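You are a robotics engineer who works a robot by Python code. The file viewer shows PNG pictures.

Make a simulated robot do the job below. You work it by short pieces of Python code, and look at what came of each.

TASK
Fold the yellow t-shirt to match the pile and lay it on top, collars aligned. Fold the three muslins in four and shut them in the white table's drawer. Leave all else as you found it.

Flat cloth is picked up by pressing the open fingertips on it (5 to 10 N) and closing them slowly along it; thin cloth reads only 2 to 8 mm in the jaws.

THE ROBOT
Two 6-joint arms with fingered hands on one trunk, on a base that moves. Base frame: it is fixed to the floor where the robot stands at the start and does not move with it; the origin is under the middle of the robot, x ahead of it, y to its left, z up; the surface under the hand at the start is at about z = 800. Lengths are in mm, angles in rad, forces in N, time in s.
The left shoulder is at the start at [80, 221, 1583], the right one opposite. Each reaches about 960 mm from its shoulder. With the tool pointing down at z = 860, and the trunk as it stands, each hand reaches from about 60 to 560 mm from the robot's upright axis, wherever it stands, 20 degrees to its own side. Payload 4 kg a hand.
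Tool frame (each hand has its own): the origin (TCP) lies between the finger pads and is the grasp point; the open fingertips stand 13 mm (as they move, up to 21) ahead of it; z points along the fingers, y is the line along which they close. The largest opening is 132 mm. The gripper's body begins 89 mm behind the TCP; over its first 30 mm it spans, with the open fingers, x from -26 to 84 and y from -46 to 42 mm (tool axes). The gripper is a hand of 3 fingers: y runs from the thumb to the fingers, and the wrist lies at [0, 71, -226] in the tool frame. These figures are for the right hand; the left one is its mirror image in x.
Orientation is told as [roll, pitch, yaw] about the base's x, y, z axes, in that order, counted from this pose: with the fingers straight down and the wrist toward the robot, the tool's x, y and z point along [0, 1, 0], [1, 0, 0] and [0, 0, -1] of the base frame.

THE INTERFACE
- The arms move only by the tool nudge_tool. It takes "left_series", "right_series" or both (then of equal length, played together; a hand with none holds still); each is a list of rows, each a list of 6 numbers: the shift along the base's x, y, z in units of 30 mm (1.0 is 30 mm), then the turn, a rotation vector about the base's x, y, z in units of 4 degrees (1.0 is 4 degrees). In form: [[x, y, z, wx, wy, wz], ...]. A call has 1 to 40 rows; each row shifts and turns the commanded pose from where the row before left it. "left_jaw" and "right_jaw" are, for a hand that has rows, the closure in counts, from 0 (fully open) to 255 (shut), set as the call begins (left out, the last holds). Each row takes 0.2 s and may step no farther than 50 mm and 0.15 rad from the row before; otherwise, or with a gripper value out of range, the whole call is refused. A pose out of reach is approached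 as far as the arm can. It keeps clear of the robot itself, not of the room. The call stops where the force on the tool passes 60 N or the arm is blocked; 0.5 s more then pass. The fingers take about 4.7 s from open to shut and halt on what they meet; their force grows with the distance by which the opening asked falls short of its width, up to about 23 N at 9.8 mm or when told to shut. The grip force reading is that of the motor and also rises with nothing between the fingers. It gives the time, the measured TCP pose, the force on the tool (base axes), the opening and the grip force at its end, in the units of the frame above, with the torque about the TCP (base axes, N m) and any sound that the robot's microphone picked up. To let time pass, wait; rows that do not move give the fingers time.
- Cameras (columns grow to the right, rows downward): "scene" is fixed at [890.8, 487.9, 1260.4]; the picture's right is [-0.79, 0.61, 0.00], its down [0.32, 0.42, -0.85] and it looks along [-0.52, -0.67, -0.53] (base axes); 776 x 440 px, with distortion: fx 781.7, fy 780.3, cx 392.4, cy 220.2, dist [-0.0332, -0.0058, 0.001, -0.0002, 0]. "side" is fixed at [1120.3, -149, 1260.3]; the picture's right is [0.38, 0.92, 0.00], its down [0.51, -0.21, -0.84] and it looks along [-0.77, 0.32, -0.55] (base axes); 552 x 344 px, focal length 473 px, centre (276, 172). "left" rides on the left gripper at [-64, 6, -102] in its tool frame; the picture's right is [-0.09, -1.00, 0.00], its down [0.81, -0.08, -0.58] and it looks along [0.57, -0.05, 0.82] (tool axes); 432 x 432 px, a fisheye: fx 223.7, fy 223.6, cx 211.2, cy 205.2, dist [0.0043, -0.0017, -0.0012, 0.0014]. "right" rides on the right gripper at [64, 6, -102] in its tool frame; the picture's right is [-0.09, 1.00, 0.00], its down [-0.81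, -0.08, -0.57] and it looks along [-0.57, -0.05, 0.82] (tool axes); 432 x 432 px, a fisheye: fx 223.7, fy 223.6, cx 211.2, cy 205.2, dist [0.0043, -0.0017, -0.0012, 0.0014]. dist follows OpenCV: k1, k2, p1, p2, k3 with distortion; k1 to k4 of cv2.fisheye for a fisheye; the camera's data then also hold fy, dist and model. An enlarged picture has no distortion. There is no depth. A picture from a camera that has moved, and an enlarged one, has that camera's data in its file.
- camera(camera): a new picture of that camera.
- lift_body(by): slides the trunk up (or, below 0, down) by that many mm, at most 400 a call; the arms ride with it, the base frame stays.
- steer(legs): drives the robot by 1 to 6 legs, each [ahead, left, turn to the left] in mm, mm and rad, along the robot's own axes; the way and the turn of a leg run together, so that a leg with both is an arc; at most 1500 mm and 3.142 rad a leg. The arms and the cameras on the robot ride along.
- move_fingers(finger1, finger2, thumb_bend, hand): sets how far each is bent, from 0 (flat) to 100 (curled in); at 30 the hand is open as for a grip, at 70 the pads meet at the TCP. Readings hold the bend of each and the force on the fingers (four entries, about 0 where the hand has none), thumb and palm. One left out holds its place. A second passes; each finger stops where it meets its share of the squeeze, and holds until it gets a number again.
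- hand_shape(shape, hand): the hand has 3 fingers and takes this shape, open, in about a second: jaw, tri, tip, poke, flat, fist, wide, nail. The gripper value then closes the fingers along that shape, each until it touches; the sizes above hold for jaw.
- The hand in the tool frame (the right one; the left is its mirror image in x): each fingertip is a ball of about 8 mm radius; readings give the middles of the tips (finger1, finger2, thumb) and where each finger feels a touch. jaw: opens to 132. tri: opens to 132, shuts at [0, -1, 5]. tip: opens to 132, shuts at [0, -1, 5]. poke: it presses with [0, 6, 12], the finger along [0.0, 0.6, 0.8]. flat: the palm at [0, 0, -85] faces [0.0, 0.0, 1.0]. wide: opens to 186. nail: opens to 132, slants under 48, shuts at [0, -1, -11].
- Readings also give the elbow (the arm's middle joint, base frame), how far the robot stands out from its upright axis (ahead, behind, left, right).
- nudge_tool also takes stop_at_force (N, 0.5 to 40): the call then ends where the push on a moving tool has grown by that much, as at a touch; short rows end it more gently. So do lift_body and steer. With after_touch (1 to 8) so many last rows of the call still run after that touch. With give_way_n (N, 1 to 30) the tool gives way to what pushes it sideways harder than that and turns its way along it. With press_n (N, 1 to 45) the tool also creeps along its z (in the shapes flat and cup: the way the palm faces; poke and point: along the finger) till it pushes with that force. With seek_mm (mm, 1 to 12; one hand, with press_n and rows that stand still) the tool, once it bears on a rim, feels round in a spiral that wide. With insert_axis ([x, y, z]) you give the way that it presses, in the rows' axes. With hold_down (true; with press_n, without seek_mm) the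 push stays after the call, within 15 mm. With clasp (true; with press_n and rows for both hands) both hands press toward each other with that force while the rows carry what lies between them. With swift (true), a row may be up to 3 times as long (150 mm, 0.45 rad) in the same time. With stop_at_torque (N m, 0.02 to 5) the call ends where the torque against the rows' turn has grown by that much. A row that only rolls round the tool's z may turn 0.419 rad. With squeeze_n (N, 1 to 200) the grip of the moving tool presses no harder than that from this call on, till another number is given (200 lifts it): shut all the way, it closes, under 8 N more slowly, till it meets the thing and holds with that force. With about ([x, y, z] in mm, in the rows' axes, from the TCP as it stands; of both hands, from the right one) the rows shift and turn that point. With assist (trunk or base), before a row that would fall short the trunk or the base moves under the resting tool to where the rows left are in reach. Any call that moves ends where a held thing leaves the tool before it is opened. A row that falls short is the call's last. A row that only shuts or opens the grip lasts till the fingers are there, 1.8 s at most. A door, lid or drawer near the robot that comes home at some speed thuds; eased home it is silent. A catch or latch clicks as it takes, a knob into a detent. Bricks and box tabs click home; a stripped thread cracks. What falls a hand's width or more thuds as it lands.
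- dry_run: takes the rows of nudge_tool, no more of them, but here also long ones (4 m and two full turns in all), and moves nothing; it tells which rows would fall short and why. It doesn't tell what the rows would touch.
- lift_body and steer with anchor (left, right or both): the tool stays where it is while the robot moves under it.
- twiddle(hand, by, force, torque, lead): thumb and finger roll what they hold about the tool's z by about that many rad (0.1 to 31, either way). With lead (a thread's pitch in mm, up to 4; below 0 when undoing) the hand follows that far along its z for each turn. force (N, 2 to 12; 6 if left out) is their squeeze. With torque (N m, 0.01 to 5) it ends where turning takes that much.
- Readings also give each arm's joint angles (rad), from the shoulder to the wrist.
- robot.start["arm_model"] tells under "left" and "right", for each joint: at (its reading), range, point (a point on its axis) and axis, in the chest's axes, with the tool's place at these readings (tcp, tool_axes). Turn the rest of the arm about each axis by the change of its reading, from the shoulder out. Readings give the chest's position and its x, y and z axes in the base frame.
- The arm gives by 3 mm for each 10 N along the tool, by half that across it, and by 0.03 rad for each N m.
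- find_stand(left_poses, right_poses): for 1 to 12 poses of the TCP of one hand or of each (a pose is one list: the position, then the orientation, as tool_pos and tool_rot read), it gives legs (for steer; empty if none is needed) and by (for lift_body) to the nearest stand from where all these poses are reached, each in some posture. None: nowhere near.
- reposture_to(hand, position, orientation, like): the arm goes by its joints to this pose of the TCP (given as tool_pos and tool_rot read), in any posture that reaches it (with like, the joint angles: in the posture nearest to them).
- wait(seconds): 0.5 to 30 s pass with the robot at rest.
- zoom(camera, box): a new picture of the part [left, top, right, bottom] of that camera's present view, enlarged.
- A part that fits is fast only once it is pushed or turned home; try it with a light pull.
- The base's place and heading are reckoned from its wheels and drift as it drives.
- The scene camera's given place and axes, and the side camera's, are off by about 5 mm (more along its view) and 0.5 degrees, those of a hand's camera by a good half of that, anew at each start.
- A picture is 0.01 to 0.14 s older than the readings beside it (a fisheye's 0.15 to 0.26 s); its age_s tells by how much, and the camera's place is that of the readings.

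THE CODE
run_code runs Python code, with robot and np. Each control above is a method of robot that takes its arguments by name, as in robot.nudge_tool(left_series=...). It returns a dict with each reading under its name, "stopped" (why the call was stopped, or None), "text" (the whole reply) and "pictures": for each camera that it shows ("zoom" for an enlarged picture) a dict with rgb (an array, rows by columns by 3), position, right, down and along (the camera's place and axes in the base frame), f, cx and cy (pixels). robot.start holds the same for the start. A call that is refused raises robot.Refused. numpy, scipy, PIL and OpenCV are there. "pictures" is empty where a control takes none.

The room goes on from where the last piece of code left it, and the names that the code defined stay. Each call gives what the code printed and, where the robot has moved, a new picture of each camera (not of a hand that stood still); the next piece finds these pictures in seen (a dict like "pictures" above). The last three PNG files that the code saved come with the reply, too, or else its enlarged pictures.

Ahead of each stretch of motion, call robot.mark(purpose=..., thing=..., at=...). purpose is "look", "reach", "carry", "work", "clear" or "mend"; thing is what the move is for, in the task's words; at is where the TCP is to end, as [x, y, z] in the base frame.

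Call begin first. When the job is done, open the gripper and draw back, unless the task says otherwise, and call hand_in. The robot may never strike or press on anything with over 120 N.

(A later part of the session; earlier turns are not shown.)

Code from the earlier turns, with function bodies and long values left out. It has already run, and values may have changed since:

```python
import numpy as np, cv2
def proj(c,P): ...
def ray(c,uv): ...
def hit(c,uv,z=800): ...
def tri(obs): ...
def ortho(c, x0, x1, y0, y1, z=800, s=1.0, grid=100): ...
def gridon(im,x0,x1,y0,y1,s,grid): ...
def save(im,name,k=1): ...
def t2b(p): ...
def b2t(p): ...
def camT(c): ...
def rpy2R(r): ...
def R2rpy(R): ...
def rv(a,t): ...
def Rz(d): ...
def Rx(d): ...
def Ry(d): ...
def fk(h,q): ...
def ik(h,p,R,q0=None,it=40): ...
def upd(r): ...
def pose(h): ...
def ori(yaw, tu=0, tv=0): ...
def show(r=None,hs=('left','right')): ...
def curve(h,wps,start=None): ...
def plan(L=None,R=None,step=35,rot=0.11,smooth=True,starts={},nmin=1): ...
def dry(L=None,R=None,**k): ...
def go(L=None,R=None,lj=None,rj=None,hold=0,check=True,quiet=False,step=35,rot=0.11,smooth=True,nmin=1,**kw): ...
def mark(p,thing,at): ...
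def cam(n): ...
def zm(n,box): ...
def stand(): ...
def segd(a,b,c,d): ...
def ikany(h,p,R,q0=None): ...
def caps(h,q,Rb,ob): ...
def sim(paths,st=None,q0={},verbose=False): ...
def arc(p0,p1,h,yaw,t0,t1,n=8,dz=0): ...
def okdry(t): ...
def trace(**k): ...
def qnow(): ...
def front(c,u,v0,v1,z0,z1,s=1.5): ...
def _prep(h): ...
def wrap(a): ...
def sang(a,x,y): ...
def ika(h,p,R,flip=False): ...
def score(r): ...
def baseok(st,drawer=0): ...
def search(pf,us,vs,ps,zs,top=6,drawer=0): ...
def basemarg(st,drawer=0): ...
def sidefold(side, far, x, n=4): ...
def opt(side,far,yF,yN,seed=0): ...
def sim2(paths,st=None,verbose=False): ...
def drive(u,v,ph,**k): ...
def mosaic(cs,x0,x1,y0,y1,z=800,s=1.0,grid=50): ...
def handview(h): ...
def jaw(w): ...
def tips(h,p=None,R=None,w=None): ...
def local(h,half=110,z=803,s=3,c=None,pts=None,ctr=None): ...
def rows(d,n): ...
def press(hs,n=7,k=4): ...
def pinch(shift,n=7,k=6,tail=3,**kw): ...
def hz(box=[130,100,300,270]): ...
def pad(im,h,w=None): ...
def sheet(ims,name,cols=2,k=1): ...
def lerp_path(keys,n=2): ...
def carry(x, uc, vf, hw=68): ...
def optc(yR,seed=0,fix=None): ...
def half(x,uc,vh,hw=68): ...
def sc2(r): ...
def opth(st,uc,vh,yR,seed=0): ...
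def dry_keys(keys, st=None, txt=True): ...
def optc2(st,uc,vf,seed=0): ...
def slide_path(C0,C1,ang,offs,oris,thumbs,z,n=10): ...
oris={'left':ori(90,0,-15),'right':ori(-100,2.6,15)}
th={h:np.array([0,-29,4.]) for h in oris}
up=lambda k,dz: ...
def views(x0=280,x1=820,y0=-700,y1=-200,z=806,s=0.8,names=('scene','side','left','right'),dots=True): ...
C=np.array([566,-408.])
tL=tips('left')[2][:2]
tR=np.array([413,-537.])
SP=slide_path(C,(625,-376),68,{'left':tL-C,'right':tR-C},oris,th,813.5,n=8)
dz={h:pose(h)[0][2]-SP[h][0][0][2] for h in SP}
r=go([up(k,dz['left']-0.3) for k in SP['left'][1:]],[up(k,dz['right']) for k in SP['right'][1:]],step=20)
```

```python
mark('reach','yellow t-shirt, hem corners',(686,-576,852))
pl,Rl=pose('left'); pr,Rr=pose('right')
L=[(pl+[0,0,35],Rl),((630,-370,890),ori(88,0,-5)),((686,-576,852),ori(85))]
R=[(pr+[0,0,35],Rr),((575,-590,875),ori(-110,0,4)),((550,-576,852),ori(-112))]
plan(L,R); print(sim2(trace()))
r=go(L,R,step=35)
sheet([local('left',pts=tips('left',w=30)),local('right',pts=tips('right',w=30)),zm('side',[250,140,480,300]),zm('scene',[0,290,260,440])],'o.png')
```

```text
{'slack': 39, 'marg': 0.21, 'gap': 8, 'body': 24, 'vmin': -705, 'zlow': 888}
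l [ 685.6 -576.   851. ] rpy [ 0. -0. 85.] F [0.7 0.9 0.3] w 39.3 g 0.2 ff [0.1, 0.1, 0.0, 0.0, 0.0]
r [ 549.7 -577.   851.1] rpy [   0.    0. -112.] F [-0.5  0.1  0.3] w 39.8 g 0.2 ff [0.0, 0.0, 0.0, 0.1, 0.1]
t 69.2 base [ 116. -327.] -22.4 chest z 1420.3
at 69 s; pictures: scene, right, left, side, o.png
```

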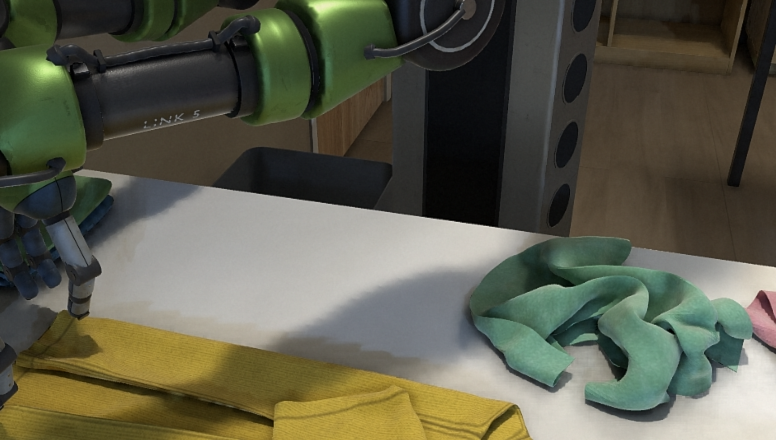

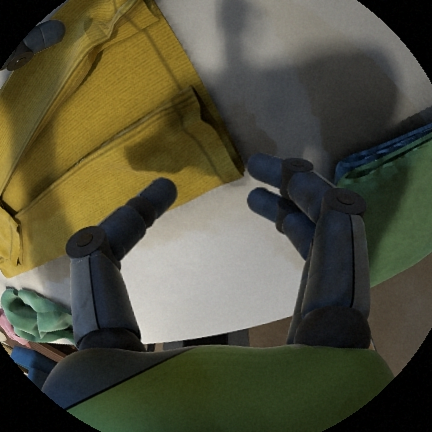

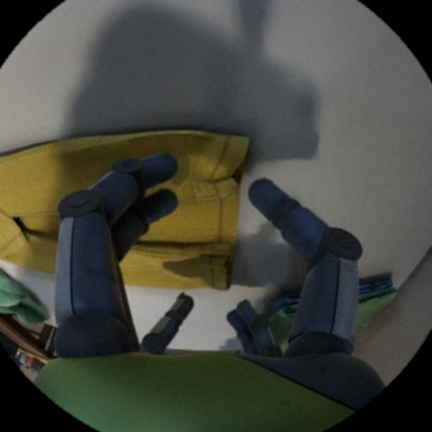

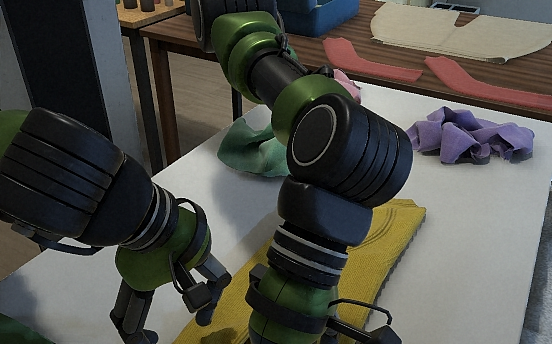

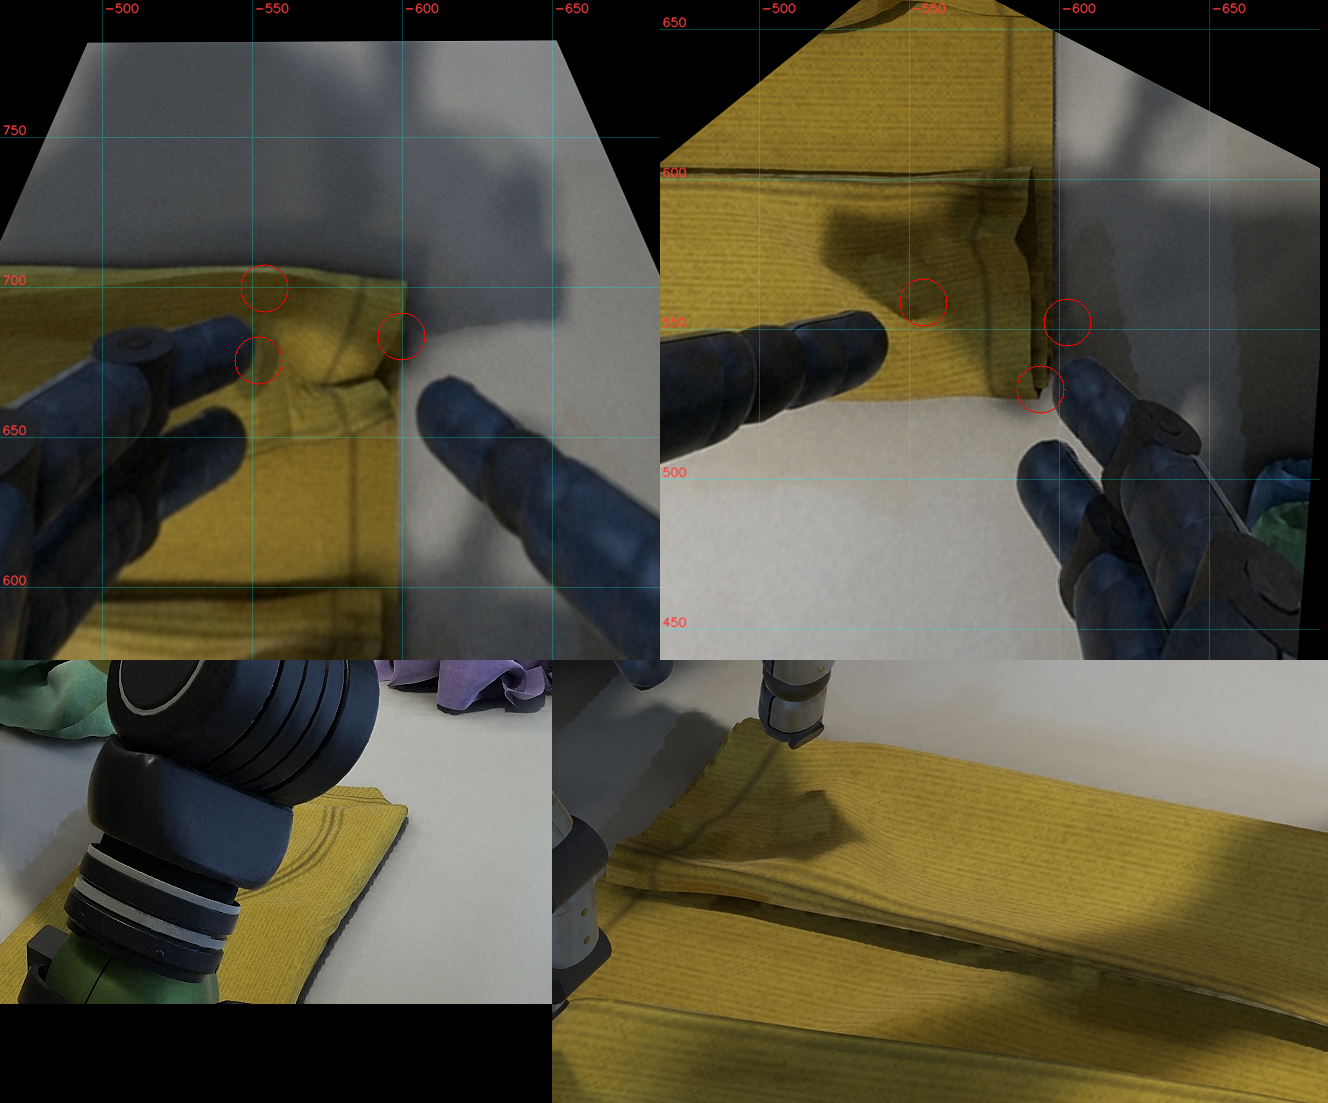

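```python
r=go([((682,-576,825),ori(86,0,-4))],[((552,-575,825),ori(-108,0,-4))],lj=jaw(32),rj=jaw(32),step=12,quiet=True)
r=press(['left','right'],n=7,k=4); show()
mark('work','yellow t-shirt, fold it in half',(686,-195,845))
r=pinch({'left':(1,17,0),'right':(3,17,0)},n=7,k=4,tail=5); show()
L=[((685,-535,880),ori(87,0,4)),((686,-470,955),ori(88,-1,12)),((687,-380,985),ori(89,-2,20))]
R=[((554,-535,880),ori(-108,-2,2)),((555,-470,955),ori(-107,-3,8)),((556,-380,985),ori(-105,-4,13))]
plan(L,R); print(sim2(trace()))
r=go(L,R,step=25,rot=0.08)
save(hz([100,60,330,290]),'z.png',1.5)
```

```text
l [ 682.6 -575.7  816.8] rpy [ 0. -4. 86.] F [-0.1  1.2  4.4] w 32.8 g 0.0 ff [0.0, 0.0, 0.0, 0.0, 0.0]
r [ 552.  -575.   817.9] rpy [  -1.    4. -108.] F [-1.1 -0.3  5.5] w 32.5 g 0.1 ff [0.1, 0.1, 0.1, 0.0, 0.0]
t 71.7 base [ 116. -327.] -22.4 chest z 1420.4 
l [ 684.3 -558.6  816.9] rpy [ 0. -4. 86.] F [-0.2  0.1  6.3] w 3.1 g 23.3 ff [0.0, 0.0, 0.0, 0.1, 0.0]
r [ 555.6 -557.8  817. ] rpy [  -1.    4. -108.] F [-0.6 -0.3  5.3] w 0.0 g 22.4 ff [0.1, 0.0, 0.0, 0.1, 0.0]
t 74.2 base [ 116. -327.] -22.4 chest z 1420.3 
{'slack': 61, 'marg': 0.28, 'gap': -3, 'body': 50, 'vmin': -702, 'zlow': 884}
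l [ 685.8 -379.5  982.9] rpy [-2. 20. 88.] F [ 0.9  1.  -0.7] w 3.1 g 23.0 ff [0.0, 0.1, 0.1, 0.1, 0.0]
r [ 554.8 -378.9  983. ] rpy [   7.  -11. -106.] F [-0.1  0.4  0.6] w 0.0 g 23.3 ff [0.0, 0.1, 0.0, 0.0, 0.0]
t 77.9 base [ 116. -327.] -22.4 chest z 1420.3
at 78 s; pictures: scene, right, left, side, z.png
```

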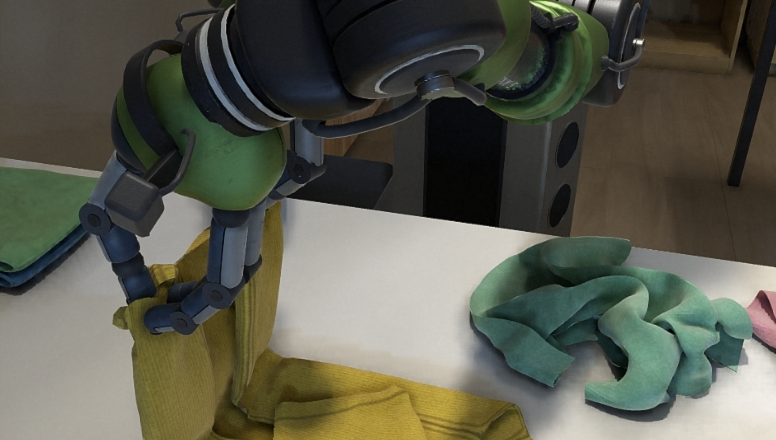

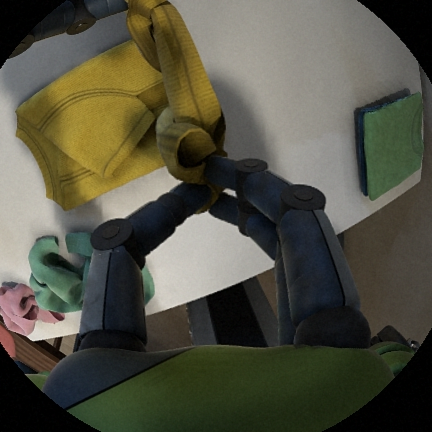

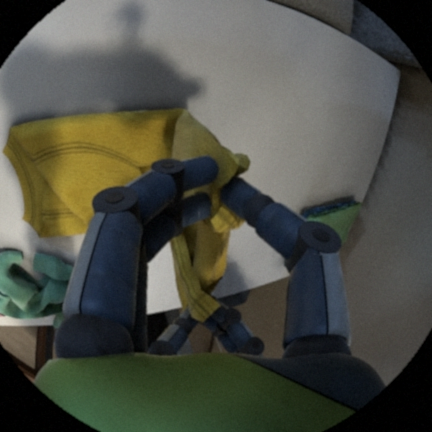

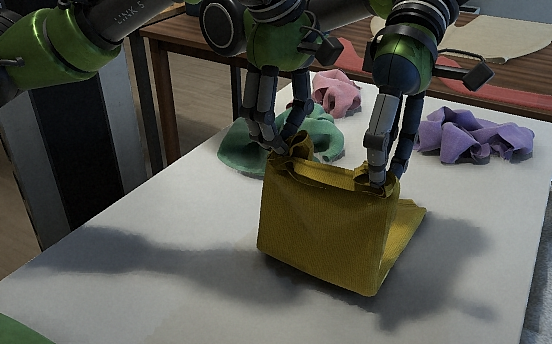

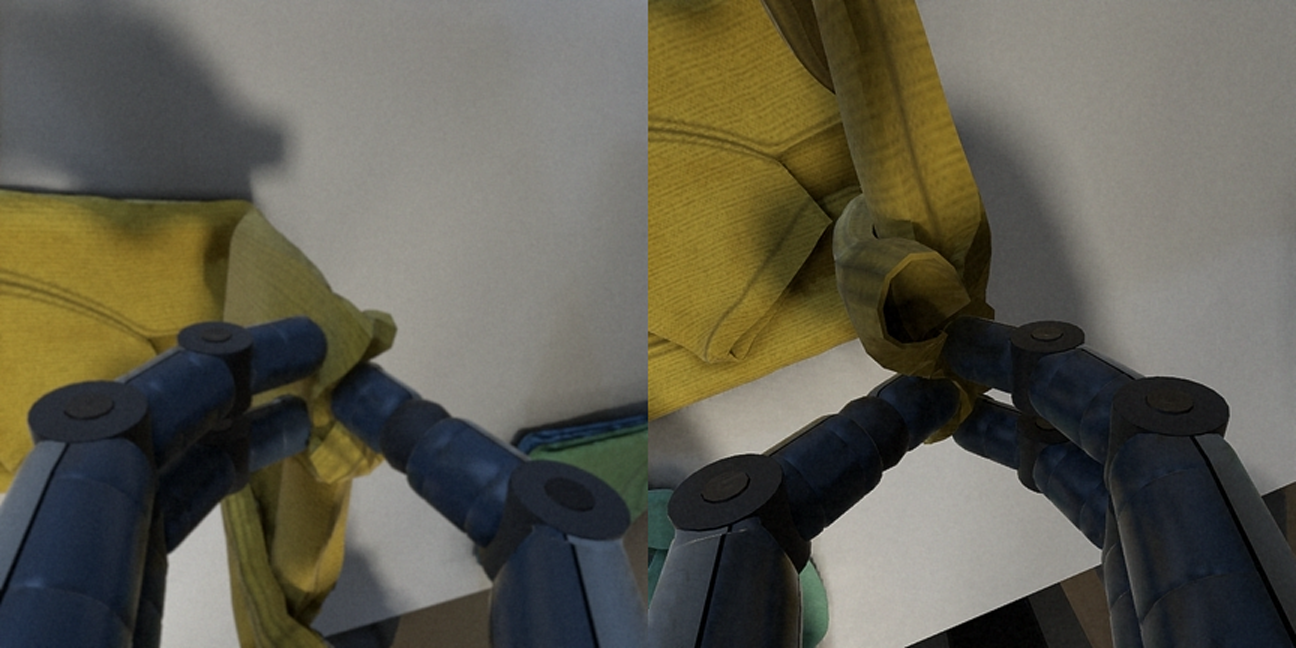

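```python
L=[((688,-295,960),ori(90,-2,28)),((690,-232,905),ori(90,-2,35)),((691,-206,852),ori(90,-2,40))]
R=[((558,-295,960),ori(-103,-4,18)),((560,-232,905),ori(-102,-4,24)),((561,-206,852),ori(-100,-4,28))]
plan(L,R); print(sim2(trace()))
r=go(L,R,step=22,rot=0.08)
sheet(views(450,800,-500,-50,z=812,s=1.6),'o.png')
```

```text
{'slack': 44, 'marg': 0.14, 'gap': -15, 'body': 32, 'vmin': -617, 'zlow': 892}
l [ 690.5 -206.1  851.7] rpy [-3. 40. 89.] F [ 1.3  1.7 -1.5] w 3.1 g 23.3 ff [0.1, 0.0, 0.1, 0.0, 0.0]
r [ 560.8 -206.2  851.8] rpy [   9.  -27. -102.] F [0.1 0.1 2.1] w 0.0 g 22.6 ff [0.0, 0.0, 0.0, 0.1, 0.0]
t 80.6 base [ 116. -327.] -22.4 chest z 1420.3
at 81 s; pictures: scene, right, left, side, o.png
```

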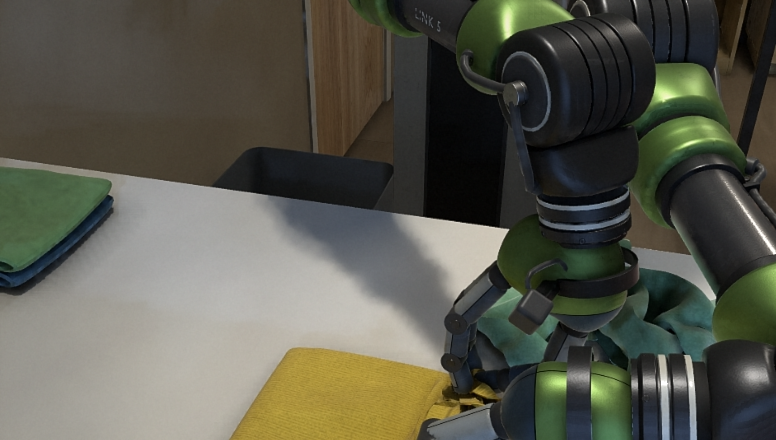

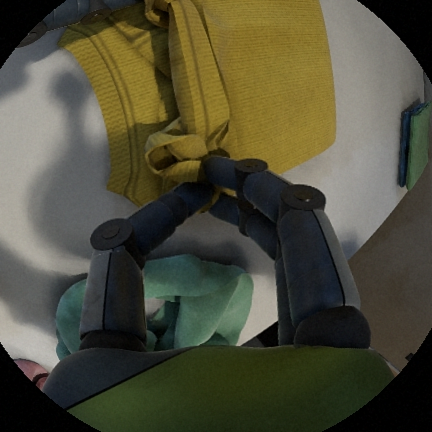

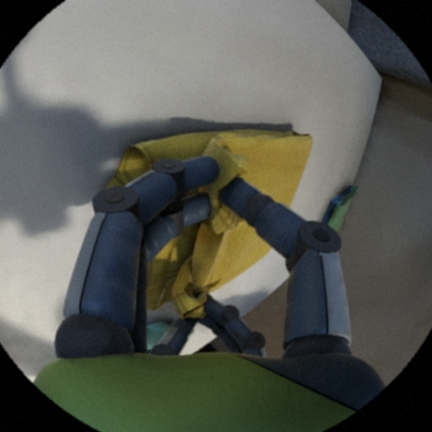

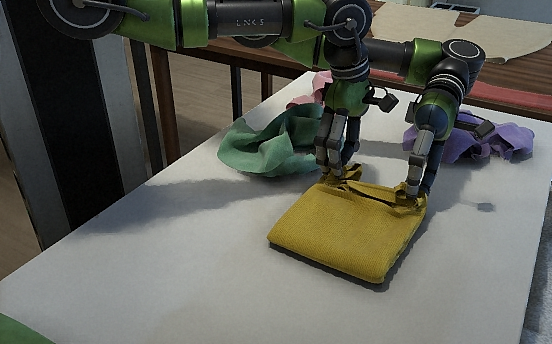

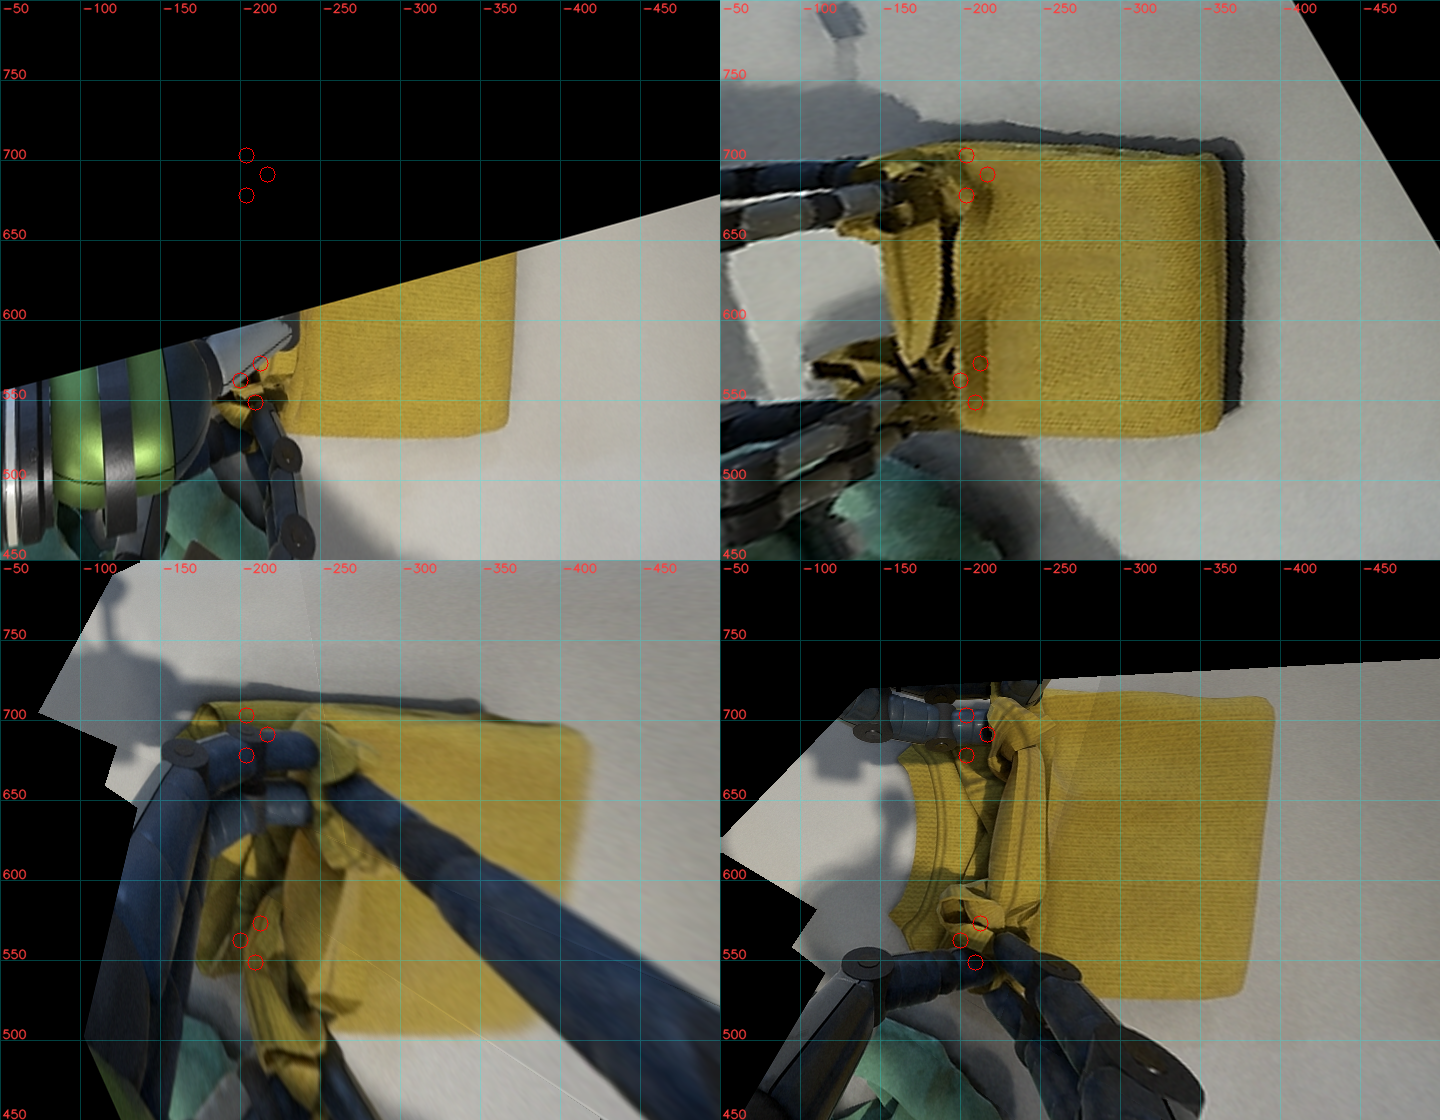

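```python
mark('clear','yellow t-shirt',(691,-140,885))
r=go([((691,-206,846),None)],[((561,-206,845),None)],lj=jaw(26),rj=jaw(26),nmin=2,hold=2,quiet=True)
L=[((690,-192,842),ori(89,-1,20)),((688,-172,838),ori(88)),((688,-138,838),None),((688,-132,890),None)]
R=[((560,-192,842),ori(-102,-2,14)),((560,-172,838),ori(-106)),((560,-138,838),None),((560,-132,890),None)]
plan(L,R); print(sim2(trace()))
r=go(L,R,step=18,rot=0.1)
sheet([zm('side',[250,140,450,300]),zm('scene',[220,310,520,440]),zm('left',[200,60,400,300]),zm('right',[180,0,400,220])],'o.png')
```

```text
{'slack': 40, 'marg': 0.05, 'gap': -25, 'body': 32, 'vmin': -617, 'zlow': 886}
DRY: right hand would fall short: row 9, 10, 11, 12 (row 9: the arm would meet the other arm; short by 3.0 mm and 0.0 rad; the last pose is in reach with the trunk moved by 50.0 mm; with assist the robot looks for a place from which the rows are in reach)
left fingertips at the last pose, as now bent (base frame): [[627.0, 333.0, 885.0], [607.0, 319.0, 885.0], [642.0, 290.0, 886.0]]
right fingertips at the last pose, as now bent (base frame): [[545.0, 216.0, 885.0], [523.0, 207.0, 885.0], [519.0, 252.0, 886.0]]
Traceback (most recent call last):
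  File "code46", line 7, in <module>
    r=go(L,R,step=18,rot=0.1)
RuntimeError: dry run
at 82 s; pictures: scene, right, left, side
```

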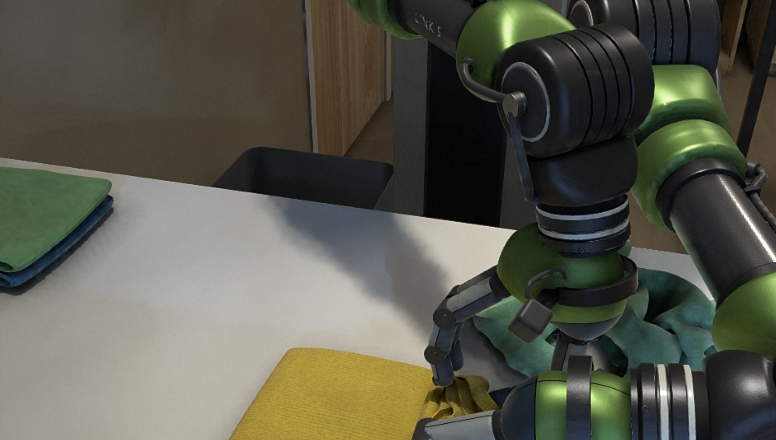

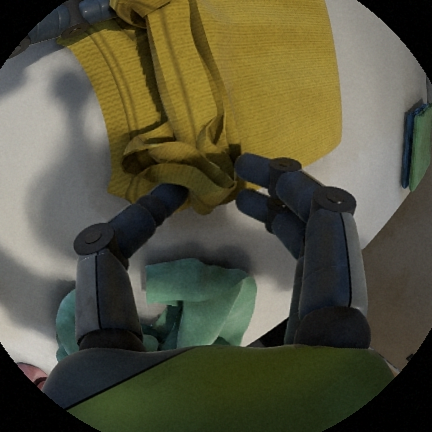

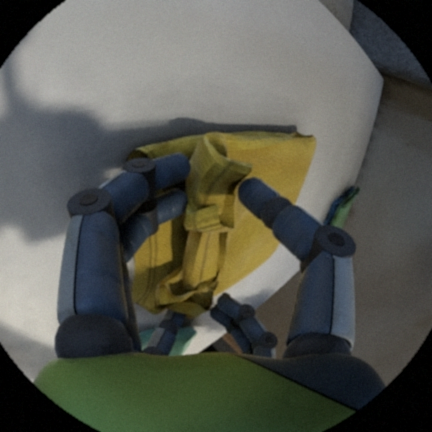

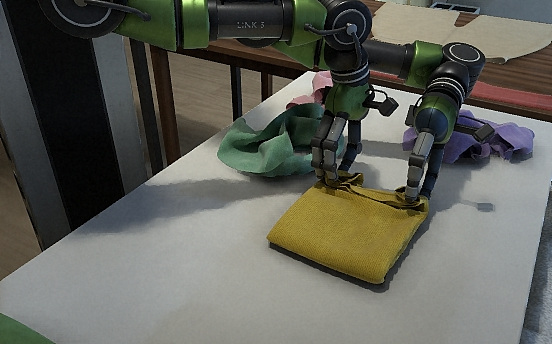

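```python
best=[]
for tl in (0,8,15):
  for ul in (0,8):
    for yr in (-100,-115):
      for ur in (0,-8):
        L=[((690,-192,842),ori(89,ul/2,25)),((688,-172,838),ori(88,ul,tl)),((688,-138,838),None),((688,-135,885),None)]
        R=[((560,-192,842),ori(-102,ur/2,14)),((560,-172,838),ori(yr,ur,0)),((560,-142,838),None),((560,-150,885),None)]
        plan(L,R,step=40,rot=0.14); s=sim2(trace()); best.append((s['gap'],tl,ul,yr,ur,s['marg'],s['slack']))
for b in sorted(best)[::-1][:12]: print(b)
```

```text
(-14, 15, 8, -100, 0, -0.03, 40)
(-14, 15, 8, -100, -8, -0.03, 40)
(-14, 15, 8, -115, 0, -0.03, 40)
(-14, 15, 8, -115, -8, -0.03, 40)
(-14, 15, 0, -100, 0, 0.03, 40)
(-14, 15, 0, -100, -8, 0.03, 40)
(-14, 15, 0, -115, 0, 0.03, 40)
(-14, 15, 0, -115, -8, 0.03, 40)
(-14, 8, 8, -100, 0, -0.02, 40)
(-14, 8, 8, -100, -8, -0.02, 40)
(-14, 8, 8, -115, 0, -0.02, 40)
(-14, 8, 8, -115, -8, -0.02, 40)
at 82 s; pictures: none, as the robot has not moved
```

```python
L=[((690,-192,842),ori(89,0,25)),((688,-172,836),ori(88,0,12)),((688,-138,836),None),((688,-135,885),None)]
R=[((560,-192,842),ori(-102,-2,14)),((560,-172,838),ori(-102,-4,0)),((560,-142,838),None),((560,-150,885),None)]
r=go(L,R,step=18,rot=0.1)
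sheet([zm('side',[250,140,450,300]),zm('scene',[220,310,520,440]),zm('left',[200,60,400,300]),zm('right',[180,0,400,220])],'o.png')
```

```text
l [ 688.  -135.3  884.6] rpy [-0. 12. 88.] F [ 1.1  0.4 -0.1] w 27.6 g 0.1 ff [0.0, 0.1, 0.0, 0.0, 0.0]
r [ 559.5 -150.9  884.3] rpy [   4.    1. -102.] F [-0.5  0.7 -0.3] w 26.0 g 0.0 ff [0.1, 0.0, 0.0, 0.1, 0.0]
t 86.0 base [ 116. -327.] -22.4 chest z 1420.3
at 86 s; pictures: scene, right, left, side, o.png
```

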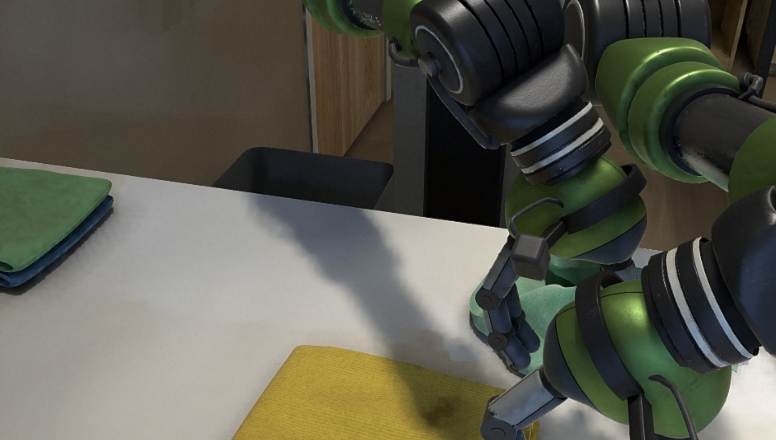

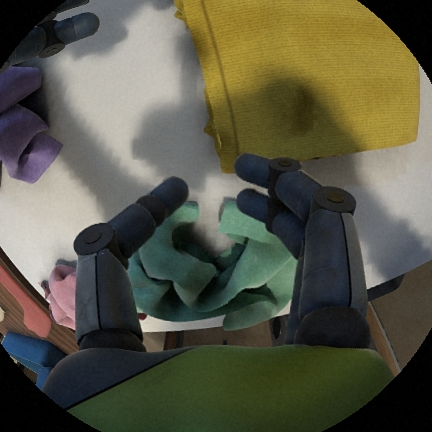

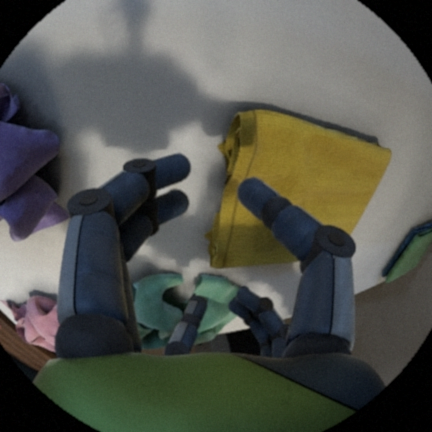

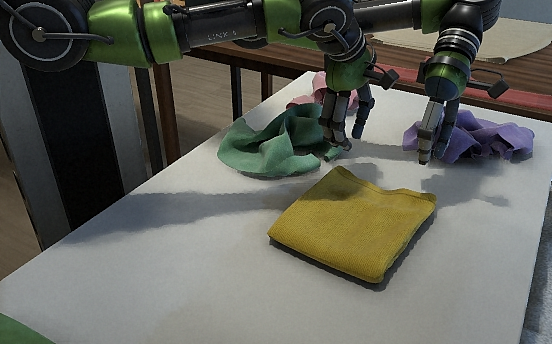

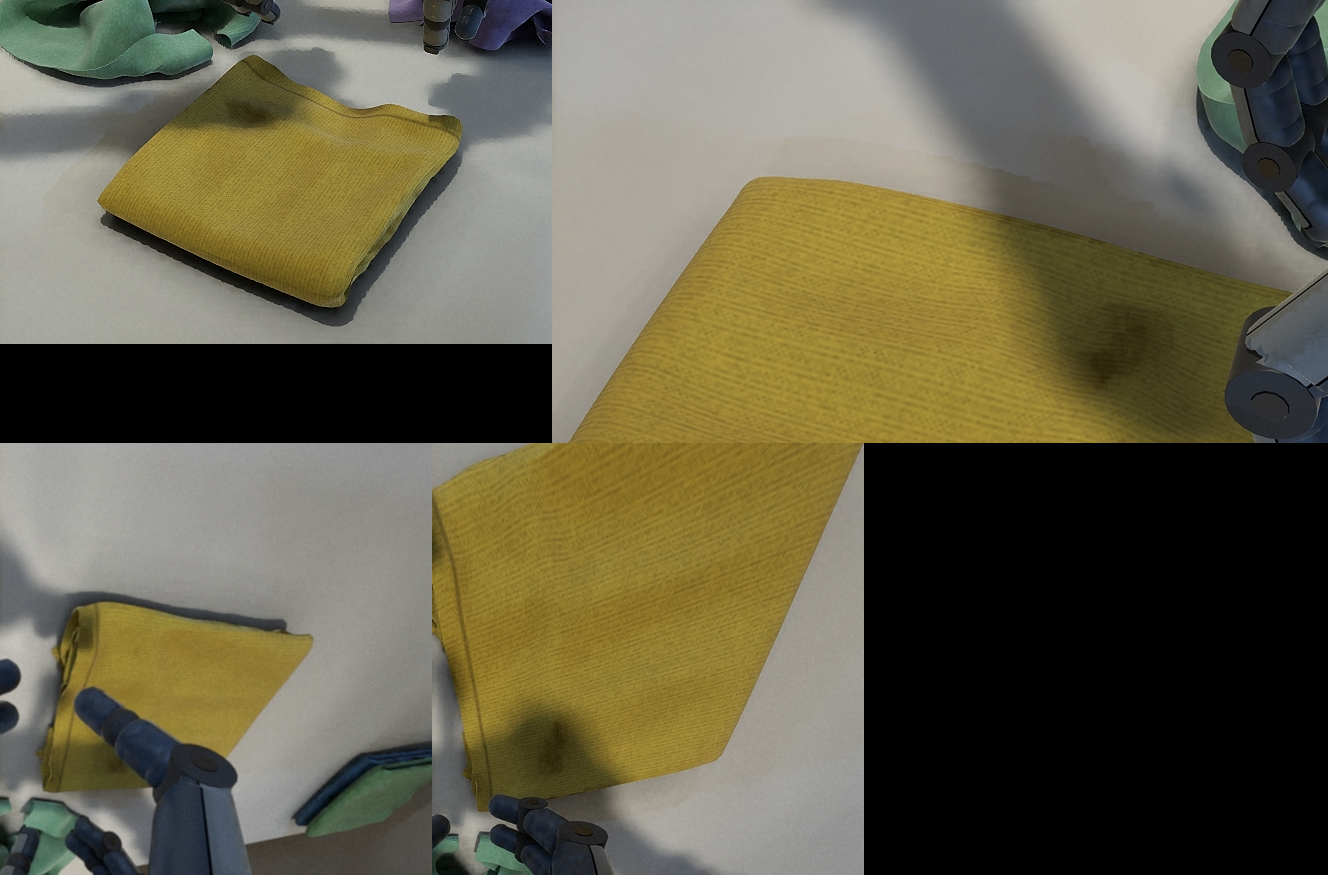

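```python
mark('reach','yellow t-shirt, folded edge',(684,-358,865))
L=[((686,-250,890),ori(89,0,3)),((684,-358,865),ori(90,0,-8))]
R=[((556,-255,890),ori(-106,-2,-3)),((552,-354,865),ori(-110,0,-8))]
plan(L,R); print(sim2(trace()))
r=go(L,R,lj=jaw(36),rj=jaw(36),step=30)
sheet([local('left',z=815),local('right',z=815)]+views(450,800,-500,-50,z=815,s=1.45,names=('scene','side')),'o.png')
```

```text
{'slack': 93, 'marg': 0.04, 'gap': 1, 'body': 34, 'vmin': -617, 'zlow': 931}
l [ 683.7 -358.4  865.5] rpy [ 0. -8. 90.] F [0.2 0.6 0.2] w 36.9 g 0.1 ff [0.1, 0.1, 0.0, 0.0, 0.0]
r [ 551.5 -353.2  865.4] rpy [  -3.    7. -110.] F [-0.6  0.6 -0.2] w 35.6 g 0.0 ff [0.1, 0.0, 0.0, 0.0, 0.0]
t 88.6 base [ 116. -327.] -22.4 chest z 1420.3
at 89 s; pictures: scene, right, left, side, o.png
```

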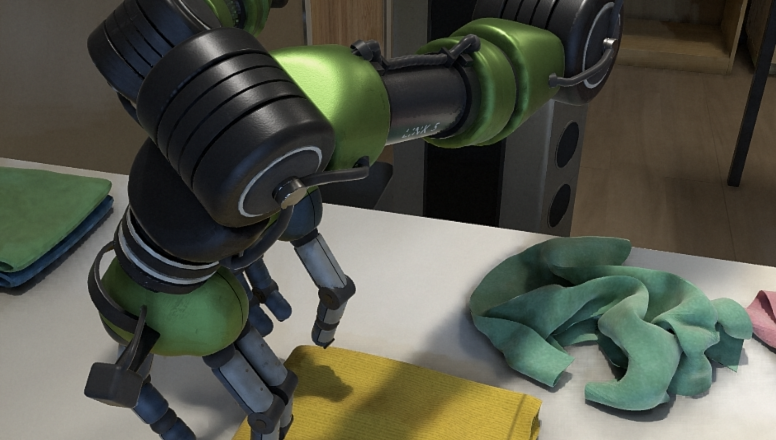

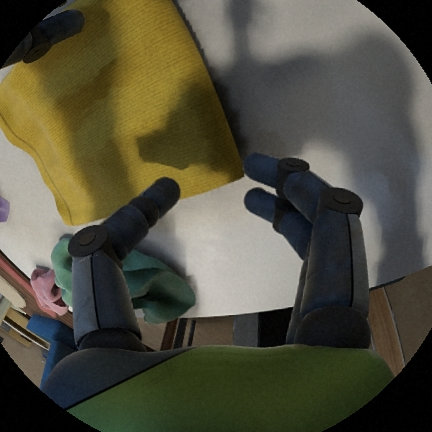

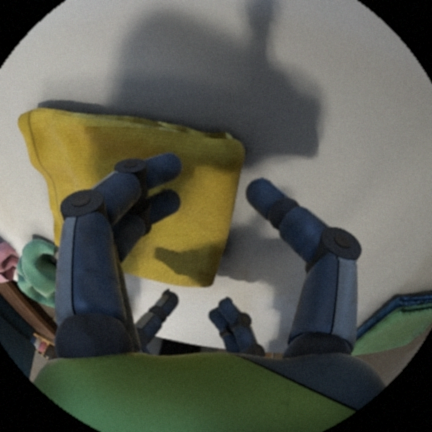

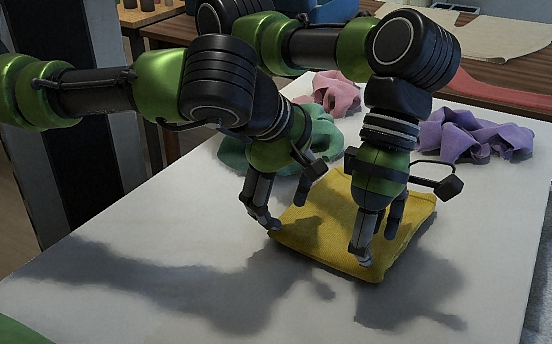

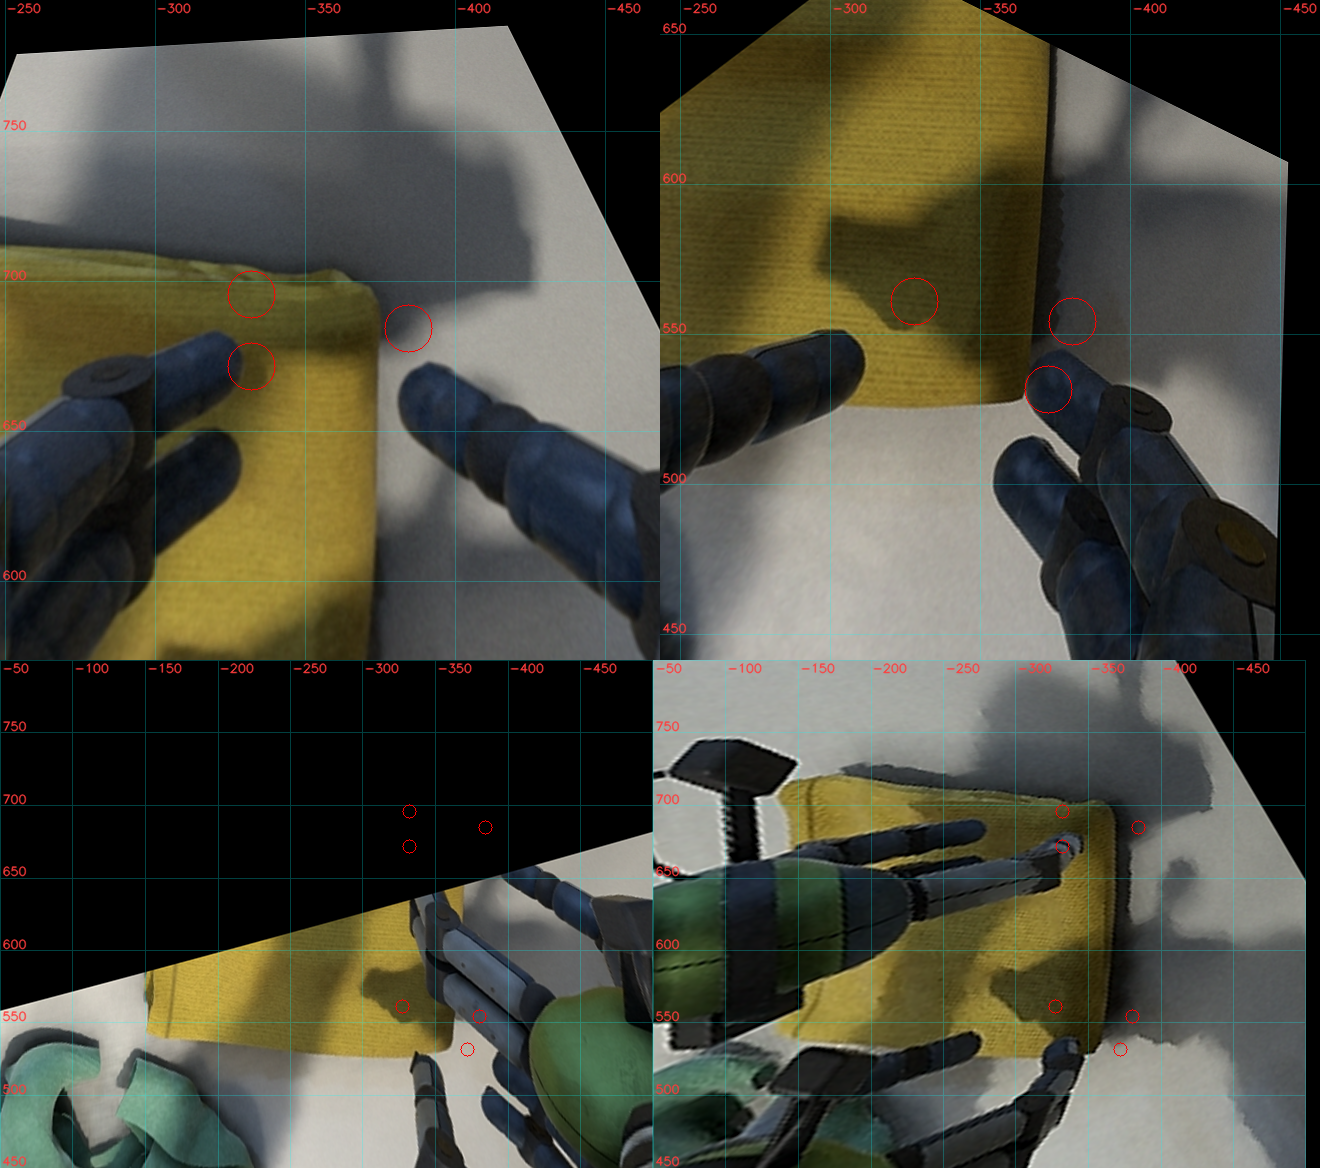

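```python
r=go([((679,-355,826),ori(88,0,-8))],[((552,-350,826),ori(-106,0,-8))],step=14,quiet=True)
r=press(['left','right'],n=7,k=4); show()
mark('carry','yellow t-shirt',(492,-665,865))
r=pinch({'left':(1,14,0),'right':(3,14,0)},n=7,k=4,tail=6); show()
L=[((681,-325,875),ori(88,0,0)),((683,-280,945),ori(89,0,12))]
R=[((555,-320,875),ori(-106,-2,0)),((556,-276,945),ori(-108,-6,10))]
plan(L,R); print(sim2(trace()))
r=go(L,R,step=20,rot=0.08)
save(hz([100,60,330,290]),'z.png',1.5)
```

```text
l [ 679.3 -354.   819.9] rpy [ 1. -8. 88.] F [0.6 0.1 3.7] w 36.7 g 0.1 ff [0.2, 0.0, 0.0, 0.0, 0.0]
r [ 552.5 -349.4  819.2] rpy [  -2.    8. -106.] F [-0.7 -0.3  2.2] w 35.6 g 0.0 ff [0.1, 0.0, 0.0, 0.0, 0.0]
t 91.2 base [ 116. -327.] -22.4 chest z 1420.3 
l [ 680.1 -340.   821.2] rpy [ 0. -8. 88.] F [0.  1.2 6.7] w 6.8 g 22.8 ff [0.0, 0.0, 0.0, 0.0, 0.1]
r [ 556.1 -335.1  819.2] rpy [  -2.    8. -106.] F [-0.4 -0.1  4.3] w 3.9 g 23.0 ff [0.0, 0.1, 0.0, 0.1, 0.0]
t 93.8 base [ 116. -327.] -22.4 chest z 1420.3 
{'slack': 127, 'marg': 0.2, 'gap': -9, 'body': 40, 'vmin': -617, 'zlow': 885}
l [ 683.4 -280.1  942.7] rpy [-0. 12. 89.] F [ 0.2  0.3 -0.9] w 6.8 g 23.5 ff [0.0, 0.0, 0.0, 0.0, 0.0]
r [ 555.9 -275.7  942.1] rpy [   8.   -8. -109.] F [0.4 0.1 0.2] w 3.9 g 23.2 ff [0.0, 0.1, 0.0, 0.0, 0.0]
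t 96.2 base [ 116. -327.] -22.4 chest z 1420.3
at 97 s; pictures: scene, right, left, side, z.png
```

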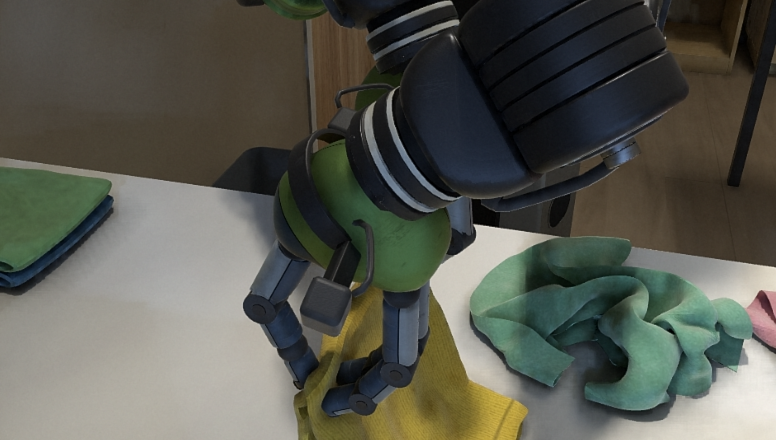

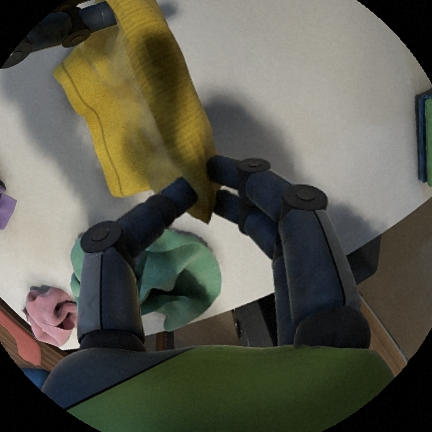

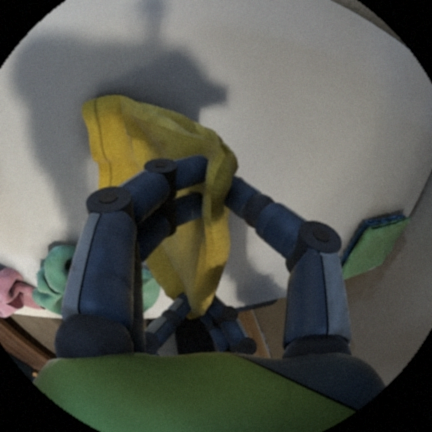

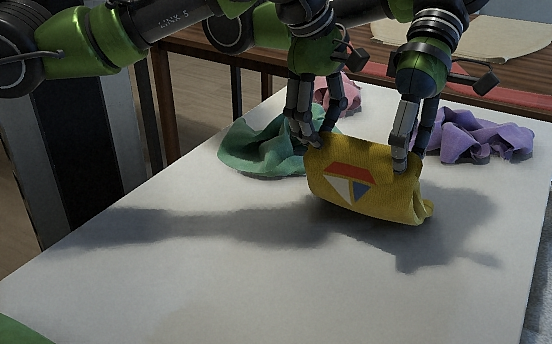

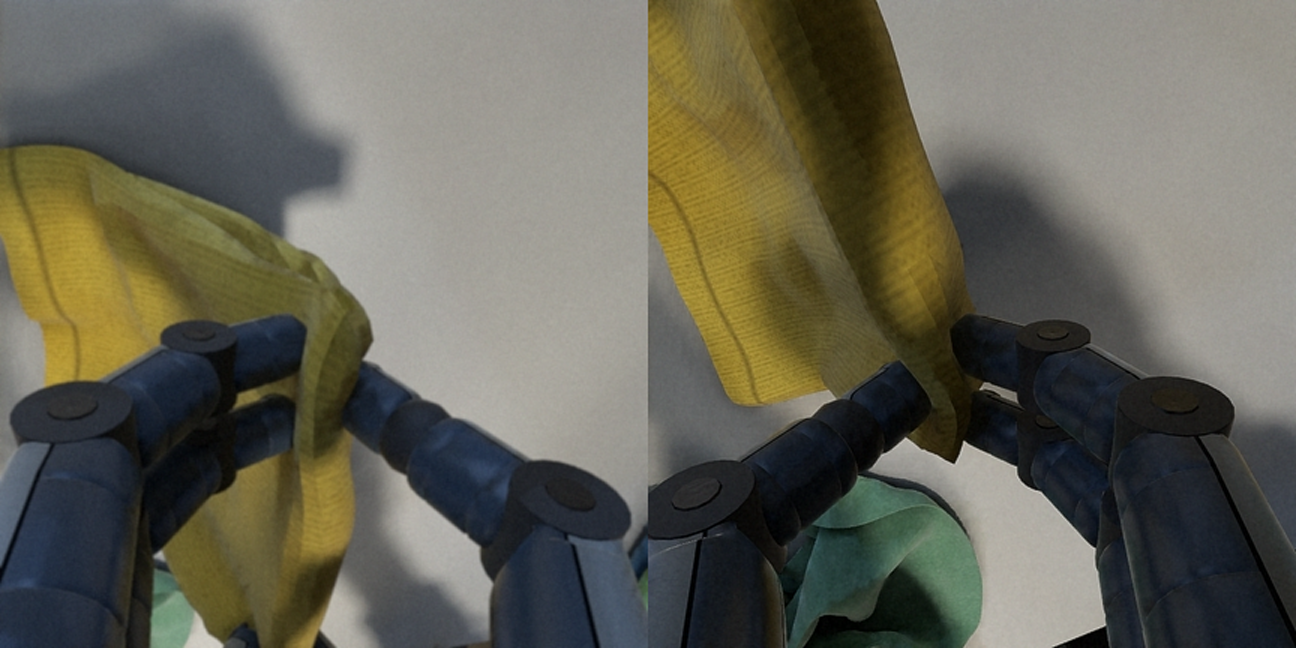

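```python
r=upd(robot.lift_body(by=80))
L=[((675,-330,1065),ori(90,0,22)),((560,-620,1078),ori(92,2,38)),((496,-825,1075),ori(93,2,45))]
R=[((548,-328,1065),ori(-110,-10,18)),((433,-620,1078),ori(-110,-12,33)),((369,-825,1075),ori(-110,-12,40))]
plan(L,R); print(sim2(trace()))
r=go(L,R,step=28,rot=0.08)
r=upd(robot.wait(seconds=0.8))
sheet([zm('scene',[0,0,300,300]),zm('left',[60,0,400,340]),zm('right',[60,0,400,340])],'z.png',3)
```

```text
{'slack': 117, 'marg': 0.12, 'gap': 7, 'body': 29, 'vmin': -837, 'zlow': 1068}
l [ 495.4 -825.7 1075.7] rpy [ 6. 45. 96.] F [ 0.9  1.4 -2. ] w 7.0 g 22.8 ff [0.0, 0.1, 0.0, 0.0, 0.0]
r [ 369.2 -825.1 1075.6] rpy [  28.  -32. -118.] F [0.5 1.5 2.3] w 3.9 g 23.0 ff [0.0, 0.0, 0.0, 0.0, 0.1]
t 106.1 base [ 116. -327.] -22.4 chest z 1499.5
at 108 s; pictures: scene, right, left, side, z.png
```

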